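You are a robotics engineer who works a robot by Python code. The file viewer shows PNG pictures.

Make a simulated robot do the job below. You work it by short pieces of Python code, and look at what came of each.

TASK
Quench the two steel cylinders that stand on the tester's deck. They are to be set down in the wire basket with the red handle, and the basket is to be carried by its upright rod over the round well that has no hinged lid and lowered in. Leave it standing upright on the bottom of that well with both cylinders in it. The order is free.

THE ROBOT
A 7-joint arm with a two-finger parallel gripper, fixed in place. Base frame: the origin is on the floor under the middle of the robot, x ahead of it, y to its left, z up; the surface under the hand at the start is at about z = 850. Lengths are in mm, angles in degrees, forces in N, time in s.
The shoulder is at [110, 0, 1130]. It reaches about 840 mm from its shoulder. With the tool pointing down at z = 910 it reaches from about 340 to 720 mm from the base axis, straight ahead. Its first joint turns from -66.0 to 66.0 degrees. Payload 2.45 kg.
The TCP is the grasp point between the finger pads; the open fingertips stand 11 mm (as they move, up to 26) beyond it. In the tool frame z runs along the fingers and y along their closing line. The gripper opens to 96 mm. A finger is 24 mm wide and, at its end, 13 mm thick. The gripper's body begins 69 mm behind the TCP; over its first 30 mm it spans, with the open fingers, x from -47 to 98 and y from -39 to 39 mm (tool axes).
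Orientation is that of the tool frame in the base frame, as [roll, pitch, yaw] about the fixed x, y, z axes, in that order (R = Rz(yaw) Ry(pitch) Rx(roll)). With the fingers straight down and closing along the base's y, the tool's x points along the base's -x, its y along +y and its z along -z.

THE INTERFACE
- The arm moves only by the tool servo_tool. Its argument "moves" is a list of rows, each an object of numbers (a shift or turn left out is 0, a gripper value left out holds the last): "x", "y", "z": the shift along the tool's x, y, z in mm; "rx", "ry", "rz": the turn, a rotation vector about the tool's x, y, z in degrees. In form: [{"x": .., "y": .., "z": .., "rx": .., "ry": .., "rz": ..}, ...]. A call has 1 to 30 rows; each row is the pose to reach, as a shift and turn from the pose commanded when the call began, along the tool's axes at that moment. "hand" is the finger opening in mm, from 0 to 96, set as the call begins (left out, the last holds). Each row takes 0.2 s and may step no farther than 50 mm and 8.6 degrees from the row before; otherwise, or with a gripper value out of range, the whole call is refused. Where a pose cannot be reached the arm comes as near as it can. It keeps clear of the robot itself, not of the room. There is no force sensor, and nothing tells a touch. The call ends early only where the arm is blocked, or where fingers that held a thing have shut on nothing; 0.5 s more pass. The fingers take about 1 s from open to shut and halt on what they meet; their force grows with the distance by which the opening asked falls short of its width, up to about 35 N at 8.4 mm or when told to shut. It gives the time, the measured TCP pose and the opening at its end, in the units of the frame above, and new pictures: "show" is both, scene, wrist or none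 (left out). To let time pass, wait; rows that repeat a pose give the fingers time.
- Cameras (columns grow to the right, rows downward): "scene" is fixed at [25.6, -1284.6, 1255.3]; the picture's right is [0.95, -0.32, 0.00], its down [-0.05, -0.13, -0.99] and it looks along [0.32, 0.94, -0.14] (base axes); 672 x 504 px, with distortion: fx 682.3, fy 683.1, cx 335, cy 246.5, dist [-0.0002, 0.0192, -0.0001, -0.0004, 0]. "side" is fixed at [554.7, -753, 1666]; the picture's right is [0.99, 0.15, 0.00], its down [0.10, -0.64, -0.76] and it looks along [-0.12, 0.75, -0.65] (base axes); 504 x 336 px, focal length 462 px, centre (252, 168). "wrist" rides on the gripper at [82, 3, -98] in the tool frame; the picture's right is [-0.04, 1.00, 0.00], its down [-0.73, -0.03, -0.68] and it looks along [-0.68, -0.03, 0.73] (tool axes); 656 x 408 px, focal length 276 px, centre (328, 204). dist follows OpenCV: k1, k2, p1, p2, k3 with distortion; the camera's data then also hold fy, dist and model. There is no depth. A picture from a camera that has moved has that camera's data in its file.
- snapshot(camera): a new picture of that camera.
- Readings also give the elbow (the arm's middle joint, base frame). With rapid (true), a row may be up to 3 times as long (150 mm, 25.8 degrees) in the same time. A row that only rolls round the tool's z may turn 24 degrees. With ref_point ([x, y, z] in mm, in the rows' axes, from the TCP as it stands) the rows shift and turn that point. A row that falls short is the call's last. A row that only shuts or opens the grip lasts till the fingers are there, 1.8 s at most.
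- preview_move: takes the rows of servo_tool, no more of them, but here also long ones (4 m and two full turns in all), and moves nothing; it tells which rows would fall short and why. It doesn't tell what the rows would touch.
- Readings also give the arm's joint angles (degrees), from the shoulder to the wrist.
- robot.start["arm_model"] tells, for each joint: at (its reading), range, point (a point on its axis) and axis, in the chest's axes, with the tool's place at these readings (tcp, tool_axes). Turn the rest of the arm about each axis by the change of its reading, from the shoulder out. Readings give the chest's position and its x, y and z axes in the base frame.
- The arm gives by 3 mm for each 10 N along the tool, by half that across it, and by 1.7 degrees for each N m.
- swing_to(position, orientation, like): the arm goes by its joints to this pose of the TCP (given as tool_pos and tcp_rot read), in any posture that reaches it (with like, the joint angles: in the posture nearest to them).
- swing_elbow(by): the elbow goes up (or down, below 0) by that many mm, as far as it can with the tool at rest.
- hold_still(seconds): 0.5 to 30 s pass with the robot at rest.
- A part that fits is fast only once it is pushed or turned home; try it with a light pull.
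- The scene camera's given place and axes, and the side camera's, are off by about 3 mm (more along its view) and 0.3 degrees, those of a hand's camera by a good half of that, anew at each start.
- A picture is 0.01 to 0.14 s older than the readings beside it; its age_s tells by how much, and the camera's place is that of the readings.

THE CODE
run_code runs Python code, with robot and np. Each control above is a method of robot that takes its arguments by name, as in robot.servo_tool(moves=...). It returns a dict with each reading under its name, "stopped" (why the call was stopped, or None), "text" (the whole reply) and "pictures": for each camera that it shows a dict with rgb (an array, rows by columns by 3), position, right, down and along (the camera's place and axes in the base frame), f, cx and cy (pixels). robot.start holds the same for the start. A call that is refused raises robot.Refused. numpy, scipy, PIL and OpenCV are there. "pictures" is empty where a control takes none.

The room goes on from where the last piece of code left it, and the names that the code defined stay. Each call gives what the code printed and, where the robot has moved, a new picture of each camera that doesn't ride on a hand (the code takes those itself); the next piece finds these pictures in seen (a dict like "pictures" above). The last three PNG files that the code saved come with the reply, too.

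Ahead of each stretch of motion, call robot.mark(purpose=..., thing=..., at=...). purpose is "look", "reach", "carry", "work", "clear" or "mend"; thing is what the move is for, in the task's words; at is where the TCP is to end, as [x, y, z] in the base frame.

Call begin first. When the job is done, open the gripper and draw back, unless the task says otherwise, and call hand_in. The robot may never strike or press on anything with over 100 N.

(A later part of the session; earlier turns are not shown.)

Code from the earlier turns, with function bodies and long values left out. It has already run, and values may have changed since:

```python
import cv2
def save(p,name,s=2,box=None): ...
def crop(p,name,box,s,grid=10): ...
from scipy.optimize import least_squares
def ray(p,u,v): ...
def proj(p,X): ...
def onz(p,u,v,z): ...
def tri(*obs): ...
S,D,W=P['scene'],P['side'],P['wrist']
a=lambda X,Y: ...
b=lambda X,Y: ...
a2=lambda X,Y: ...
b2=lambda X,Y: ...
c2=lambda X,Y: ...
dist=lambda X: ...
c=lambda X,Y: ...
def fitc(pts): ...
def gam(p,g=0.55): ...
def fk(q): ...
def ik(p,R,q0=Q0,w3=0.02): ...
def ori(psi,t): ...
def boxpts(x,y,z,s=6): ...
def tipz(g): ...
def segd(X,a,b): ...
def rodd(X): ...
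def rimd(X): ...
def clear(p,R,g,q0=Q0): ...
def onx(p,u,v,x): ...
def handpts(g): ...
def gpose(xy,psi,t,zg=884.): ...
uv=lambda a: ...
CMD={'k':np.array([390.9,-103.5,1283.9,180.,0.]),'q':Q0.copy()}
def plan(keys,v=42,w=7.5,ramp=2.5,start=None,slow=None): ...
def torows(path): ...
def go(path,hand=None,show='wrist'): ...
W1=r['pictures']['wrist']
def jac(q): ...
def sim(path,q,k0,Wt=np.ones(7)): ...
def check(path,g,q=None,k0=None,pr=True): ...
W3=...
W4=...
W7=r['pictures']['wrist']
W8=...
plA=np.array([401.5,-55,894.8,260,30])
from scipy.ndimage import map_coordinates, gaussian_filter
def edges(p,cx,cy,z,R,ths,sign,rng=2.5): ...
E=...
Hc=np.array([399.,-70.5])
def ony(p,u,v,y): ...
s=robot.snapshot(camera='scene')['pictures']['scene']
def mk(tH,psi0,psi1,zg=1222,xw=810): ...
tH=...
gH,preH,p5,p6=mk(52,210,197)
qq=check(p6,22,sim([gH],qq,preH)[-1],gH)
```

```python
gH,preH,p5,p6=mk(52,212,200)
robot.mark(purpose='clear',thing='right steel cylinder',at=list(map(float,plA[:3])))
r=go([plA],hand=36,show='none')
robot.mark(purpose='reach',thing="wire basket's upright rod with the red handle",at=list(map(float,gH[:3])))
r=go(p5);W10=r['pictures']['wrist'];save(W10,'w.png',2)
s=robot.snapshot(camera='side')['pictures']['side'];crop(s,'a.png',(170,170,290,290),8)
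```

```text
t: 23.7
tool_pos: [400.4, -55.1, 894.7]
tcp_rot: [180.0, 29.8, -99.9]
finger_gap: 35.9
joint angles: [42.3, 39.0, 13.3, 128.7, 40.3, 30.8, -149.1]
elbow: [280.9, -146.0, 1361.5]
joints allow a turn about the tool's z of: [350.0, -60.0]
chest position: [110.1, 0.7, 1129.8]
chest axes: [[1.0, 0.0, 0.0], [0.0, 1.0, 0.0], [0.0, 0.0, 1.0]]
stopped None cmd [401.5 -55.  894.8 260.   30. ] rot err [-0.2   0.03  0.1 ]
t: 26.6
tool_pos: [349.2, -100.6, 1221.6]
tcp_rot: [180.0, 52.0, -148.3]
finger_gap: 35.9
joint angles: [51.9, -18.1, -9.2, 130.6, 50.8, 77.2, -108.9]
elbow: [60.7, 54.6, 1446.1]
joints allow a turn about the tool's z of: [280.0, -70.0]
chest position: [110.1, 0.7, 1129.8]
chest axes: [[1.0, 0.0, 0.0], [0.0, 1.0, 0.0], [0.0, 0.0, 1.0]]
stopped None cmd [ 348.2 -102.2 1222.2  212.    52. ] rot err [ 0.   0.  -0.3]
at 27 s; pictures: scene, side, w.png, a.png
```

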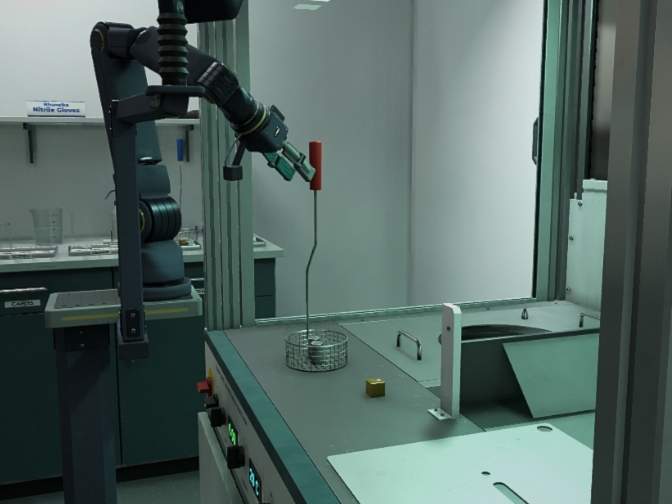

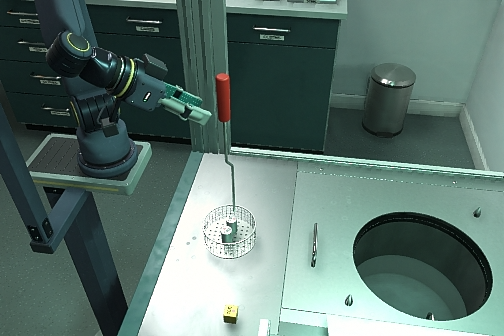

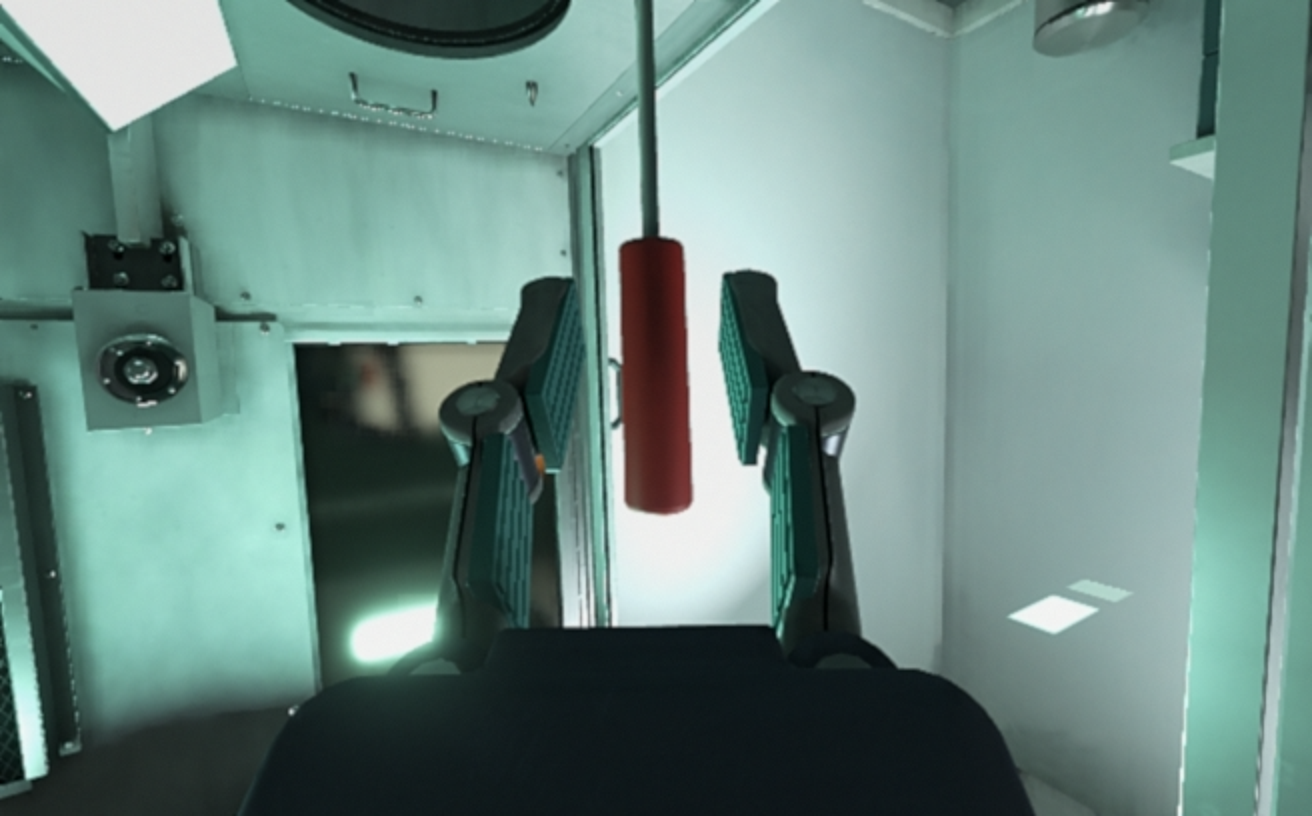

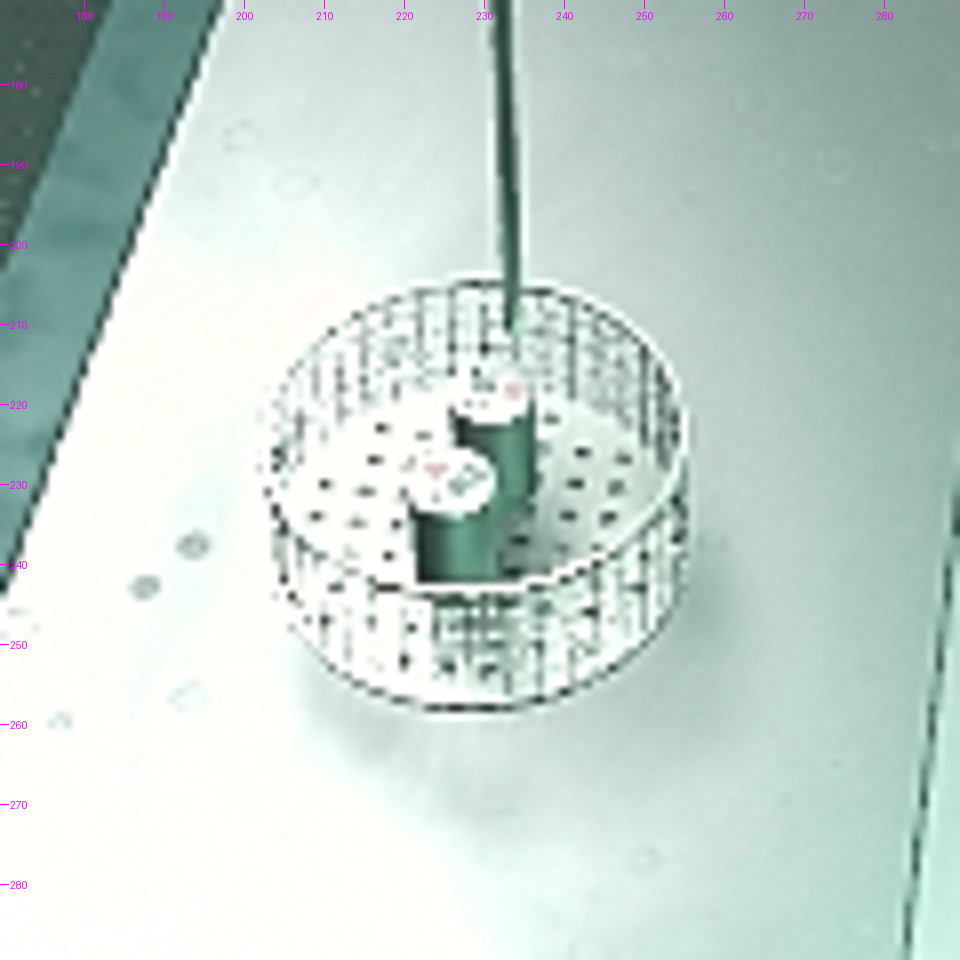

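```python
Ht,e_=tri(c2(800,902),(W10,659/2,507/2),b2(299,190),a2(213,249));print(Ht,e_,tri(c2(800,902),(W10,659/2,507/2)))
gH=np.r_[gpose([399.3,-68.6],212,52,1224)[0],212,52]
r=go(plan([gH],v=18),hand=44,show='wrist');save(r['pictures']['wrist'],'w0.png',1.5)
if r['stopped'] is None and np.linalg.norm(np.array(r['tool_pos'])-gH[:3])<4:
    r=go([gH],hand=0);W11=r['pictures']['wrist'];save(W11,'w.png',2);rH=r
```

```text
[ 399.7  -71.7 1269.2] [2.1, 1.3, 3.0, 2.3] (array([ 398.6,  -72.3, 1268.2]), [1.2, 1.2])
t: 28.1
tool_pos: [392.9, -71.8, 1231.6]
tcp_rot: [179.9, 52.0, -148.3]
finger_gap: 44.3
joint angles: [47.6, -18.4, -1.6, 129.3, 55.2, 70.3, -101.5]
elbow: [59.9, 54.2, 1443.9]
joints allow a turn about the tool's z of: [270.0, -70.0]
chest position: [110.1, 0.7, 1129.8]
chest axes: [[1.0, 0.0, 0.0], [0.0, 1.0, 0.0], [0.0, 0.0, 1.0]]
stopped None cmd [ 392.6  -72.8 1230.2  212.    52. ] rot err [ 0.05  0.03 -0.22]
t: 29.4
tool_pos: [392.4, -72.1, 1231.8]
tcp_rot: [-179.6, 52.1, -147.8]
finger_gap: 22.4
joint angles: [47.6, -18.5, -1.8, 129.4, 55.2, 70.3, -101.8]
elbow: [55.5, 59.7, 1442.5]
joints allow a turn about the tool's z of: [270.0, -70.0]
chest position: [110.1, 0.7, 1129.8]
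chest axes: [[1.0, 0.0, 0.0], [0.0, 1.0, 0.0], [0.0, 0.0, 1.0]]
stopped None cmd [ 392.6  -72.8 1230.2  212.    52. ] rot err [-0.16 -0.22 -0.12]
at 29 s; pictures: scene, side, w0.png, w.png
```

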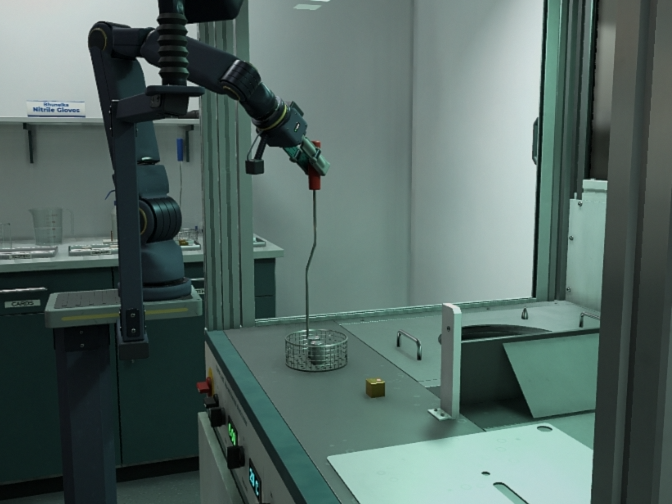

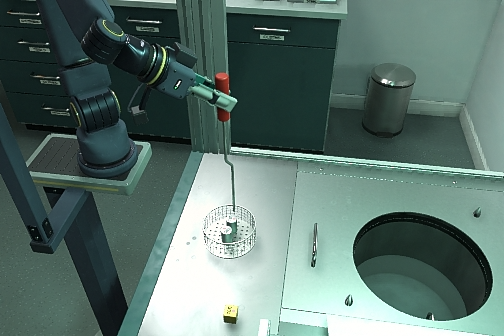

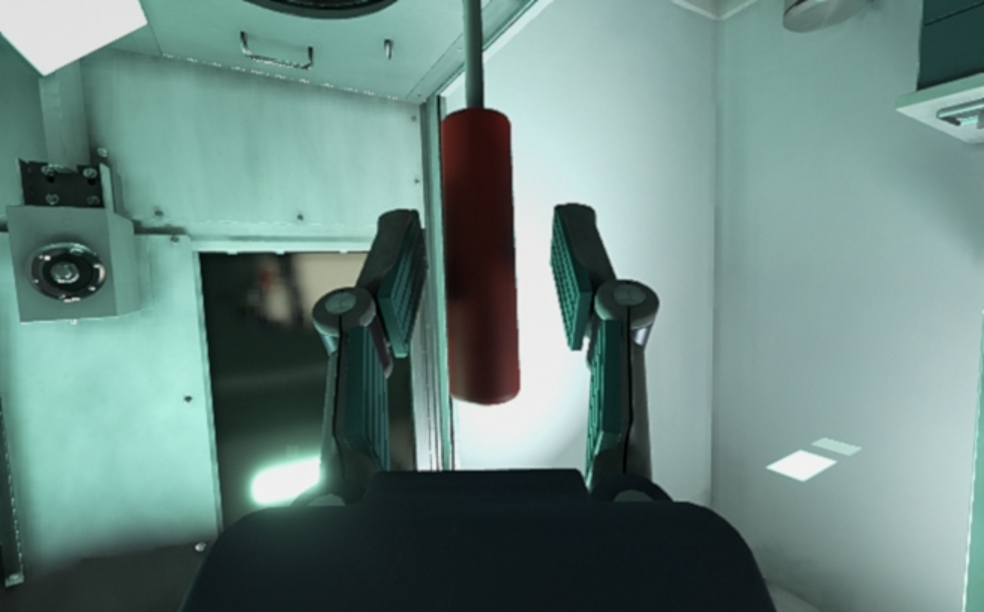

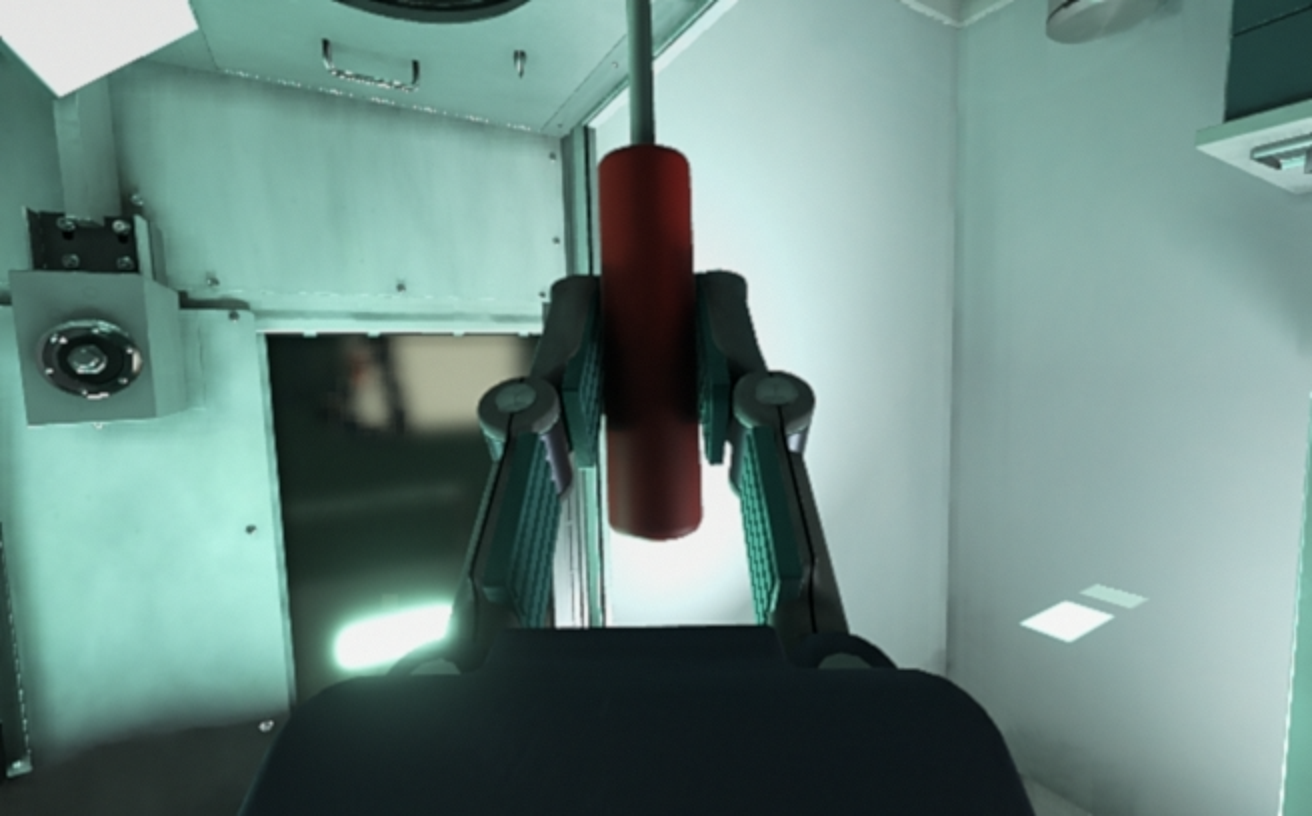

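```python
top=np.r_[gpose([810,-60],200,52,1224+62)[0],200,52]
mouth=top-[0,0,45,0,0]
fin=top-[0,0,62+237,0,0]
p6=plan([gH+[0,0,66,0,0],[540,-70,top[2]+5,208,52],top+[-70,0,0,2,0],top,mouth],v=30,ramp=4)
print(len(p6),p6[:,[0,2]].round().tolist())
pv=robot.preview_move(moves=torows(np.vstack([p6,fin-[0,0,8,0,0]])))['text'];print(pv)
if pv.startswith('every row'):
    robot.mark(purpose='carry',thing='wire basket with the red handle',at=list(map(float,fin[:3])))
    r=go(p6);W12=r['pictures']['wrist'];save(W12,'w.png',2)
    D12=robot.snapshot(camera='side')['pictures']['side'];crop(D12,'a.png',(330,150,504,336),6)
    S12=robot.snapshot(camera='scene')['pictures']['scene'];crop(S12,'b.png',(430,110,600,360),5)
```

```text
21 [[393.0, 1234.0], [394.0, 1244.0], [398.0, 1261.0], [413.0, 1281.0], [438.0, 1293.0], [466.0, 1297.0], [494.0, 1297.0], [522.0, 1297.0], [551.0, 1296.0], [579.0, 1296.0], [607.0, 1295.0], [635.0, 1295.0], [664.0, 1294.0], [692.0, 1293.0], [720.0, 1293.0], [748.0, 1292.0], [776.0, 1291.0], [796.0, 1278.0], [802.0, 1261.0], [803.0, 1251.0], [803.0, 1247.0]]
every row is in reach
t: 34.1
tool_pos: [801.5, -63.4, 1247.3]
tcp_rot: [180.0, 52.0, -160.2]
finger_gap: 22.4
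joint angles: [16.7, 45.8, 10.8, 41.3, 22.7, 49.7, -40.0]
elbow: [351.6, -65.7, 1336.6]
joints allow a turn about the tool's z of: [220.0, -140.0]
chest position: [110.2, 0.7, 1129.8]
chest axes: [[1.0, 0.0, -0.0001], [0.0, 1.0, 0.0], [0.0001, 0.0, 1.0]]
stopped None cmd [ 802.6  -62.7 1247.2  200.    52. ] rot err [ 0.  -0.  -0.2]
at 34 s; pictures: scene, side, w.png, a.png, b.png
```

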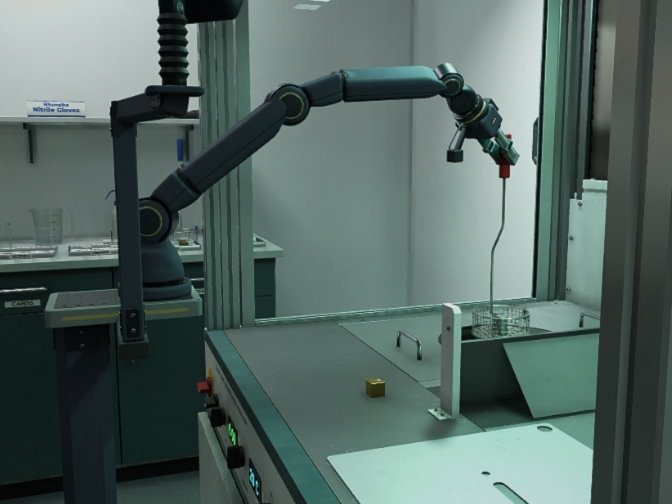

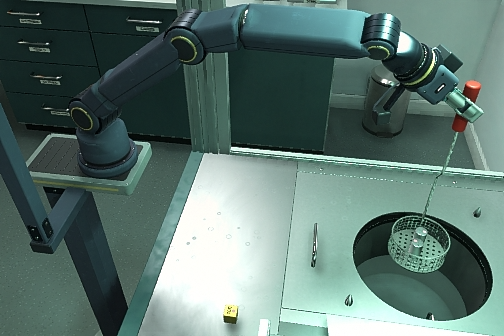

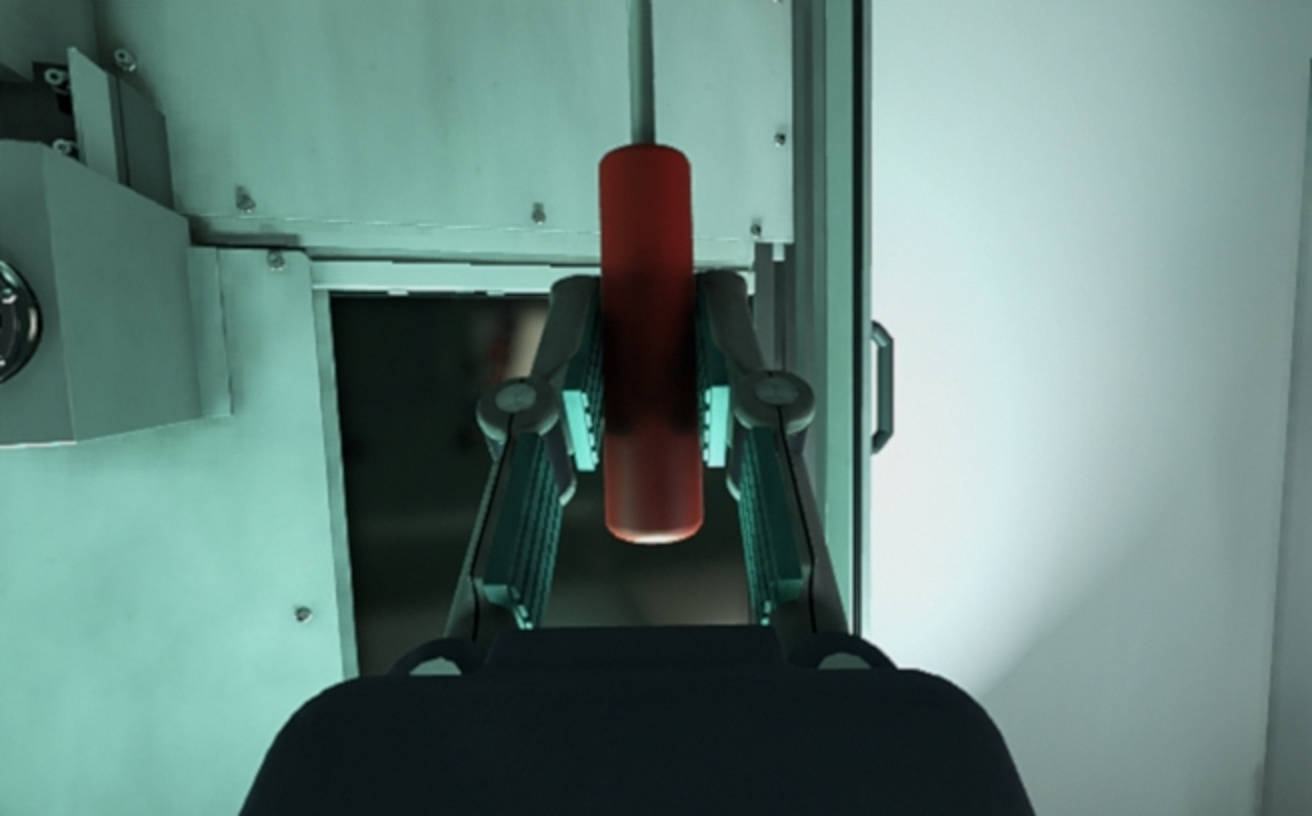

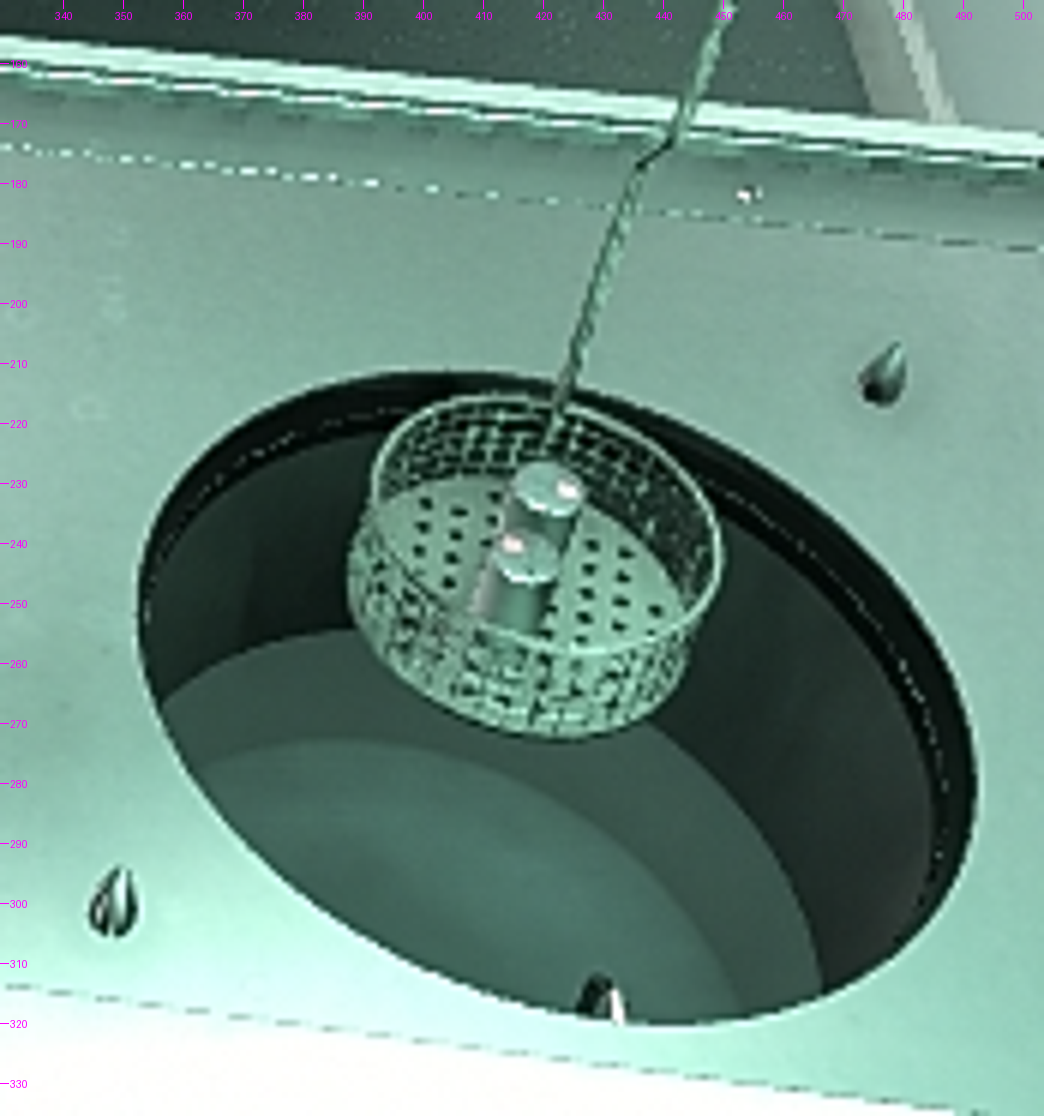

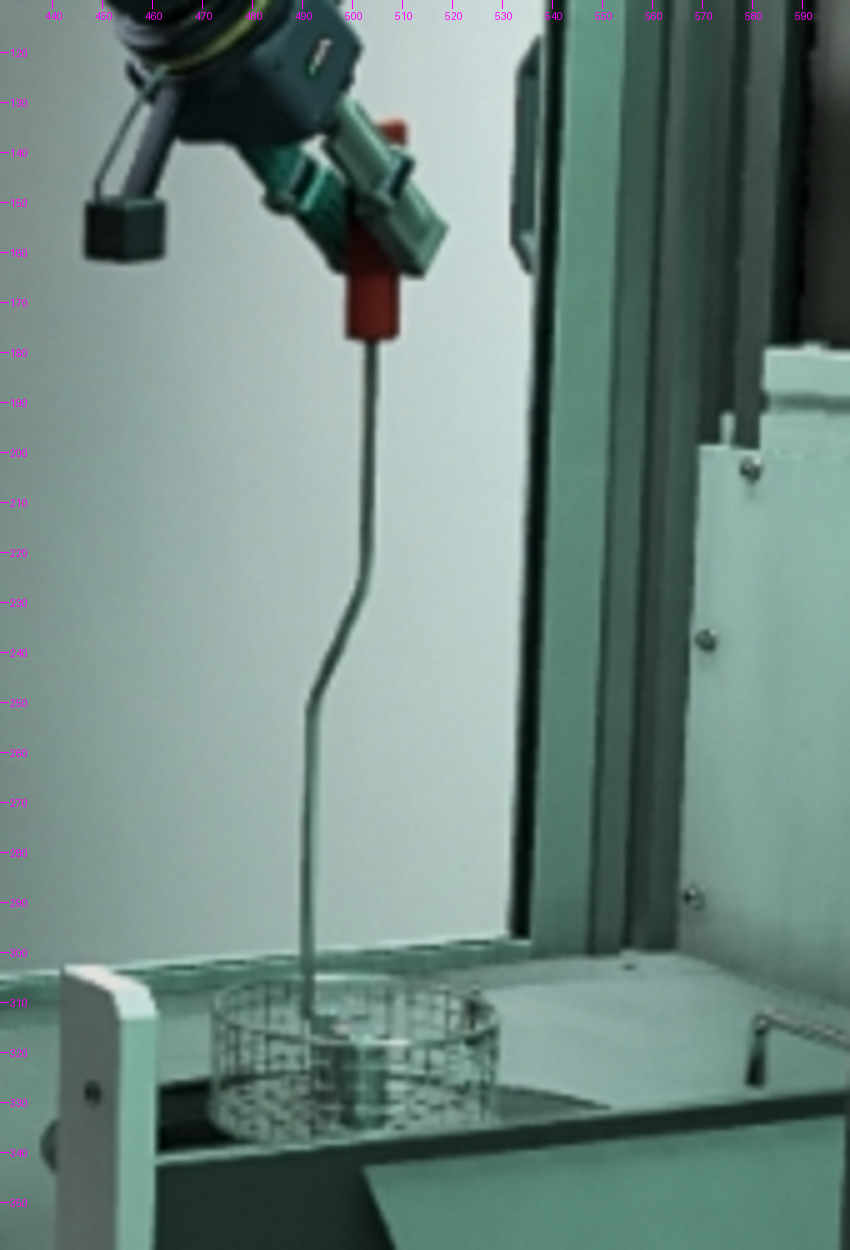

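```python
print('rim',tri((D12,330+548/6,150+523/6),(S12,430+355/5,110+1010/5)))
p7=plan([fin],v=28,ramp=3,slow=lambda C:1+0.6*np.clip((fin[2]+120-C[:,2])/40,0,1)+2.2*np.clip((fin[2]+30-C[:,2])/20,0,1))
print(p7[:,2].round())
r=go(p7);W13=r['pictures']['wrist'];save(W13,'w.png',2)
D13=robot.snapshot(camera='side')['pictures']['side'];crop(gam(D13,.7),'a.png',(330,150,504,336),6)
S13=robot.snapshot(camera='scene')['pictures']['scene'];crop(S13,'b.png',(430,200,600,360),6)
```

```text
rim (array([814.7, -56. , 912.8]), [3.7, 3.7])
[1242. 1229. 1206. 1178. 1150. 1123. 1097. 1077. 1060. 1043. 1026. 1012.
 1004.  998.  994.  993.]
t: 38.3
tool_pos: [804.1, -60.4, 994.0]
tcp_rot: [-179.9, 52.3, -160.0]
finger_gap: 22.4
joint angles: [28.1, 61.5, 29.9, 67.7, 28.4, 13.9, -68.1]
elbow: [376.5, -128.3, 1262.9]
joints allow a turn about the tool's z of: [270.0, -170.0]
chest position: [110.2, 0.7, 1129.8]
chest axes: [[1.0, 0.0, -0.0001], [0.0, 1.0, 0.0], [0.0001, 0.0, 1.0]]
stopped None cmd [802.6 -62.7 993.2 200.   52. ] rot err [ 0.04 -0.3  -0.08]
at 38 s; pictures: scene, side, w.png, a.png, b.png
```

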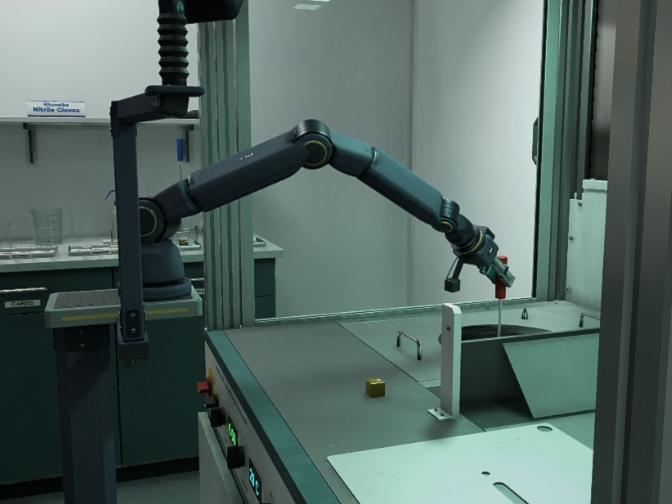

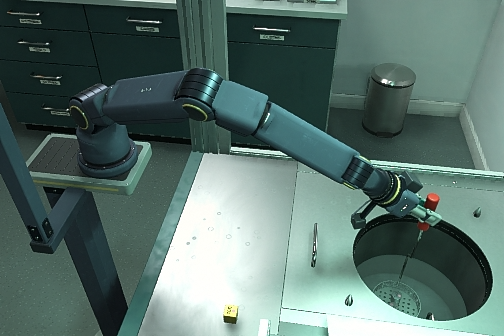

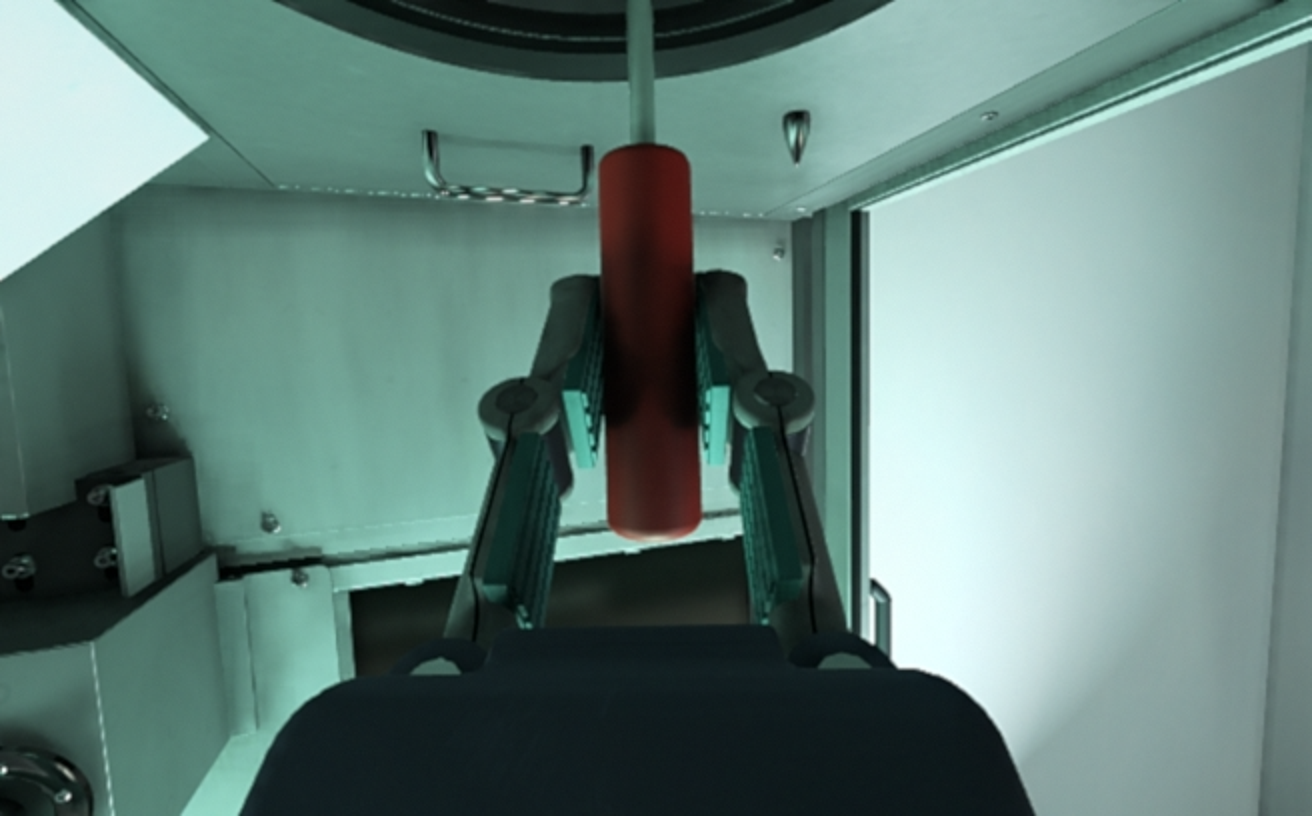

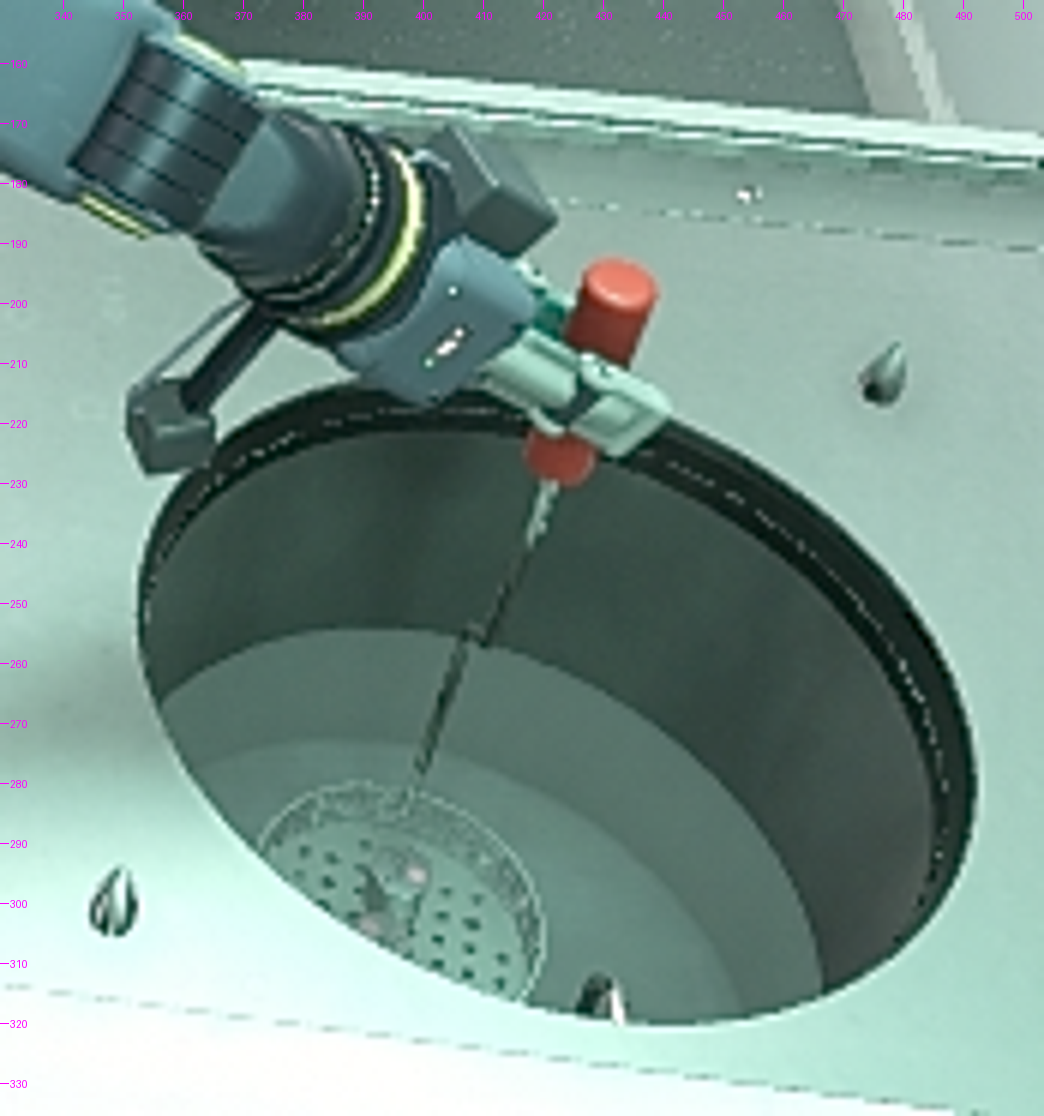

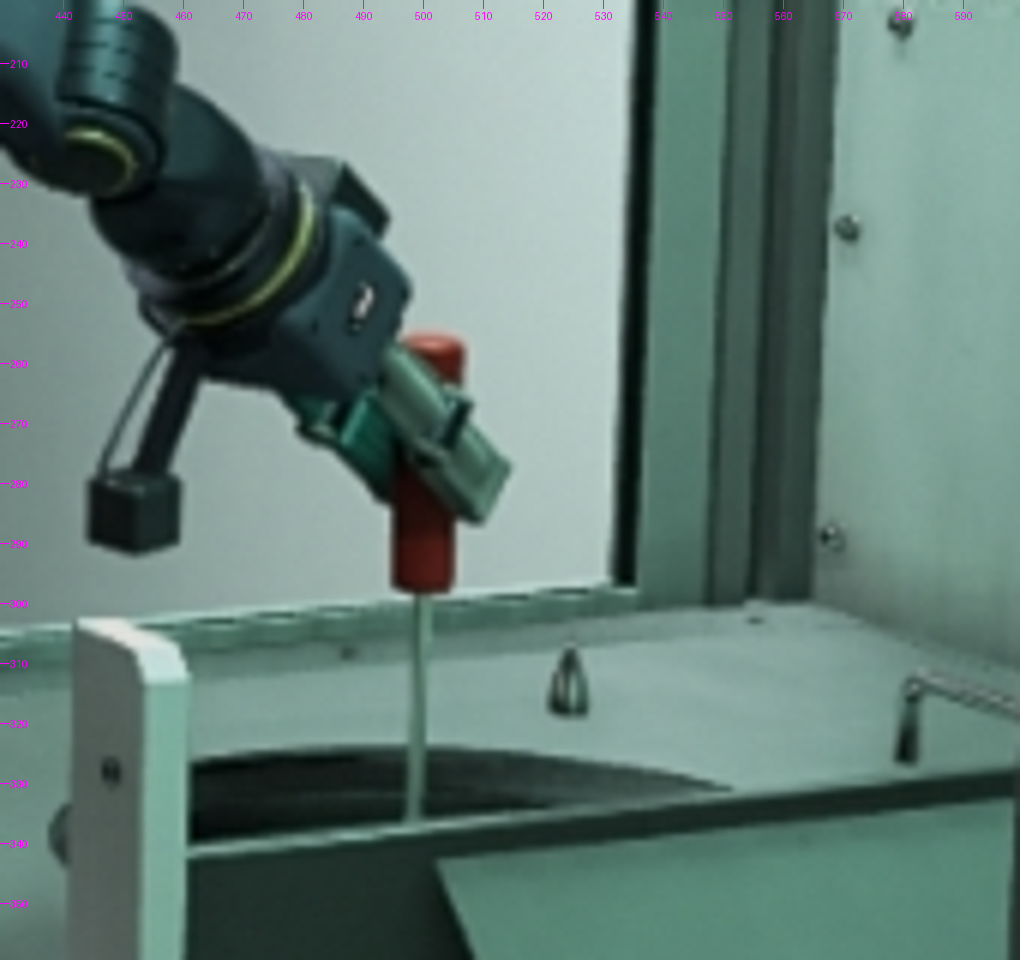

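```python
fin2=fin-[0,0,4,0,0]
r=go([fin-[0,0,2,0,0],fin2]);W14=r['pictures']['wrist'];save(W14,'w.png',2)
D14=robot.snapshot(camera='side')['pictures']['side'];S14=robot.snapshot(camera='scene')['pictures']['scene']
def shift(p,q,box):
    A=cv2.cvtColor(p['rgb'],cv2.COLOR_RGB2GRAY).astype(np.float32);B=cv2.cvtColor(q['rgb'],cv2.COLOR_RGB2GRAY).astype(np.float32)
    M=np.array([[1,0,box[0]],[0,1,box[1]]],np.float32)
    cc,M=cv2.findTransformECC(A[box[1]:box[3],box[0]:box[2]].copy(),B,M,cv2.MOTION_TRANSLATION,(3,100,1e-5),None,3)
    return (M[:,2]-box[:2]).round(2),round(cc,3)
print('handle bottom in scene (2.1mm/px)',shift(S13,S14,(492,290,508,301)))
print('camera box in scene',shift(S13,S14,(441,276,463,295)))
print('wrist joint in scene',shift(S13,S14,(436,195,464,230)))
print('basket in side',shift(D13,D14,(385,283,418,305)),'expected for 4mm',proj(D,[812,-57,626])-proj(D,[812,-57,630]))
print('handle in wrist',shift(W13,W14,(302,66,350,100)))
```

```text
t: 39.2
tool_pos: [803.3, -61.7, 991.5]
tcp_rot: [-179.6, 52.5, -159.9]
finger_gap: 22.4
joint angles: [28.8, 62.1, 31.1, 68.0, 28.3, 13.0, -69.2]
elbow: [377.5, -130.4, 1261.5]
joints allow a turn about the tool's z of: [270.0, -170.0]
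chest position: [110.2, 0.7, 1129.8]
chest axes: [[1.0, 0.0, -0.0001], [0.0, 1.0, 0.0], [0.0001, 0.0, 1.0]]
stopped None cmd [802.6 -62.7 989.2 200.   52. ] rot err [-0.06 -0.55 -0.22]
handle bottom in scene (2.1mm/px) (array([0.29, 1.42]), 0.945)
camera box in scene (array([0.14, 2.39]), 0.998)
wrist joint in scene (array([-0.53,  2.78]), 0.994)
basket in side (array([1.31, 1.01]), 0.89) expected for 4mm [[-0.31767877  0.87801065]]
handle in wrist (array([-0.01, -0.02]), 1.0)
at 39 s; pictures: scene, side, w.png
```

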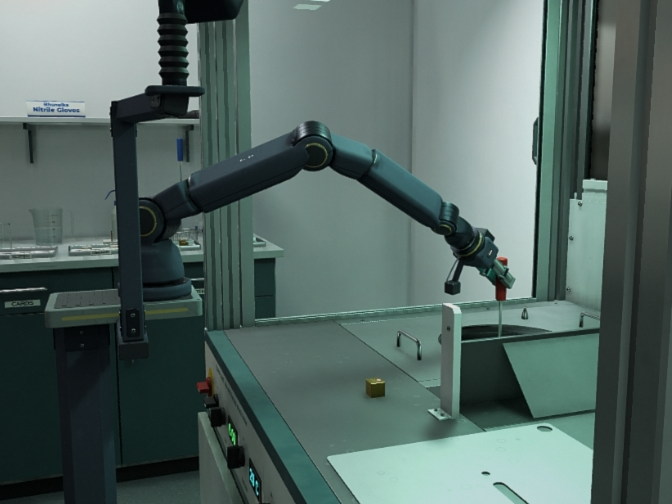

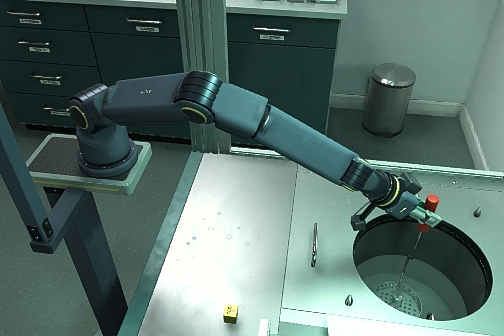

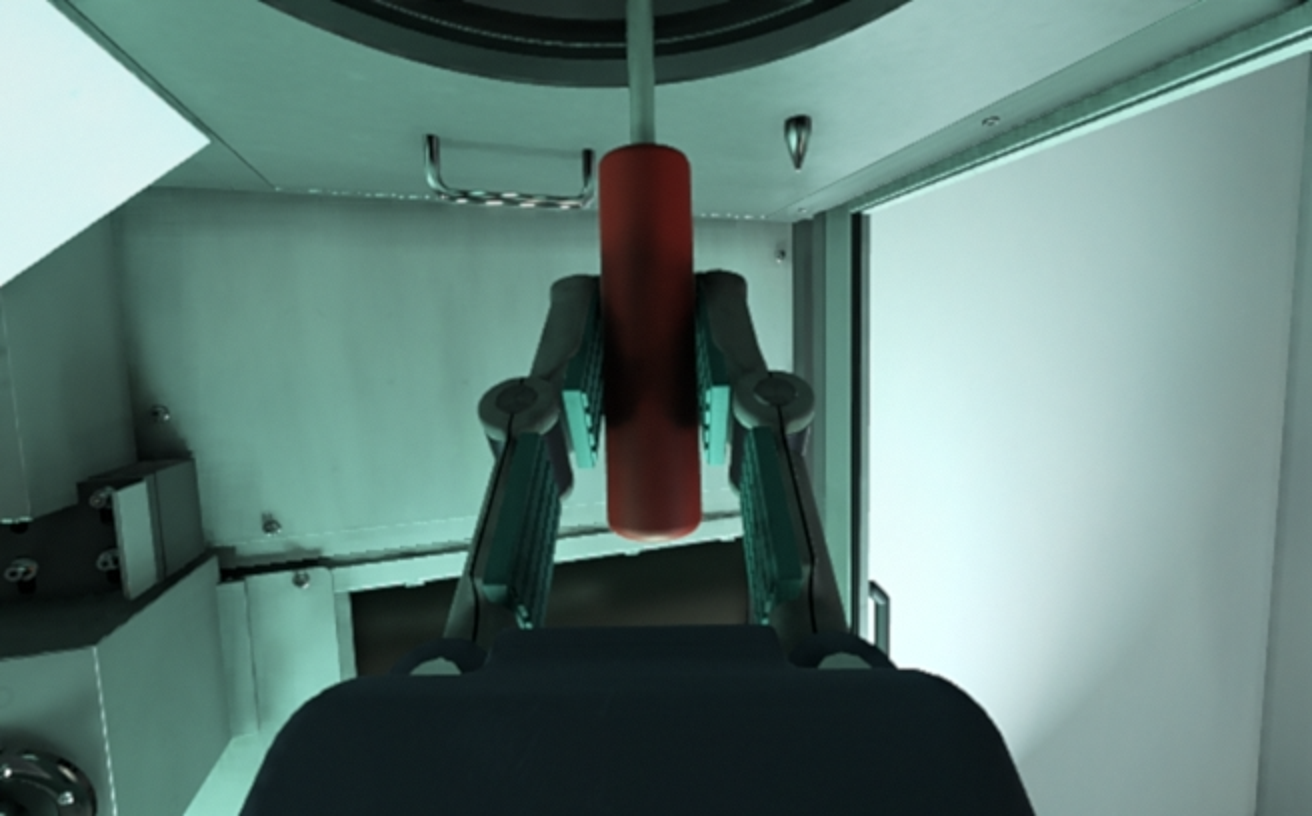

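```python
back=fin2+np.r_[125*uv(200),80,0,0]
robot.mark(purpose='clear',thing='wire basket with the red handle',at=list(map(float,back[:3])))
r=go([fin2],hand=70);W15=r['pictures']['wrist'];save(W15,'w0.png',1.5)
S15=robot.snapshot(camera='scene')['pictures']['scene'];sh=shift(S14,S15,(492,292,508,302));print('handle shift on release',sh)
if np.abs(sh[0]).max()<5:
    r=go(plan([back],v=36));W16=r['pictures']['wrist'];save(W16,'w.png',2)
D16=robot.snapshot(camera='side')['pictures']['side'];crop(gam(D16,.7),'a.png',(330,170,504,336),7)
```

```text
t: 41.1
tool_pos: [803.0, -62.5, 989.8]
tcp_rot: [-179.8, 52.2, -159.9]
finger_gap: 69.6
joint angles: [28.8, 62.1, 30.7, 68.1, 28.2, 13.2, -68.9]
elbow: [377.5, -130.4, 1261.5]
joints allow a turn about the tool's z of: [270.0, -170.0]
chest position: [110.1, 0.7, 1129.8]
chest axes: [[1.0, 0.0, 0.0], [0.0, 1.0, 0.0], [0.0, 0.0, 1.0]]
stopped None cmd [802.6 -62.7 989.2 200.   52. ] rot err [-0.05 -0.23 -0.06]
handle shift on release (array([ 2.15, -0.33]), 0.97)
t: 42.9
tool_pos: [684.9, -105.1, 1071.4]
tcp_rot: [-179.8, 52.2, -160.0]
finger_gap: 69.6
joint angles: [54.1, 43.2, 47.1, 97.7, 29.0, 10.9, -73.9]
elbow: [263.0, -177.3, 1354.3]
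joints allow a turn about the tool's z of: [280.0, -170.0]
chest position: [110.1, 0.7, 1129.8]
chest axes: [[1.0, 0.0, 0.0], [0.0, 1.0, 0.0], [0.0, 0.0, 1.0]]
stopped None cmd [ 685.1 -105.4 1069.2  200.    52. ] rot err [-0.05 -0.23 -0.16]
at 43 s; pictures: scene, side, w0.png, w.png, a.png
```

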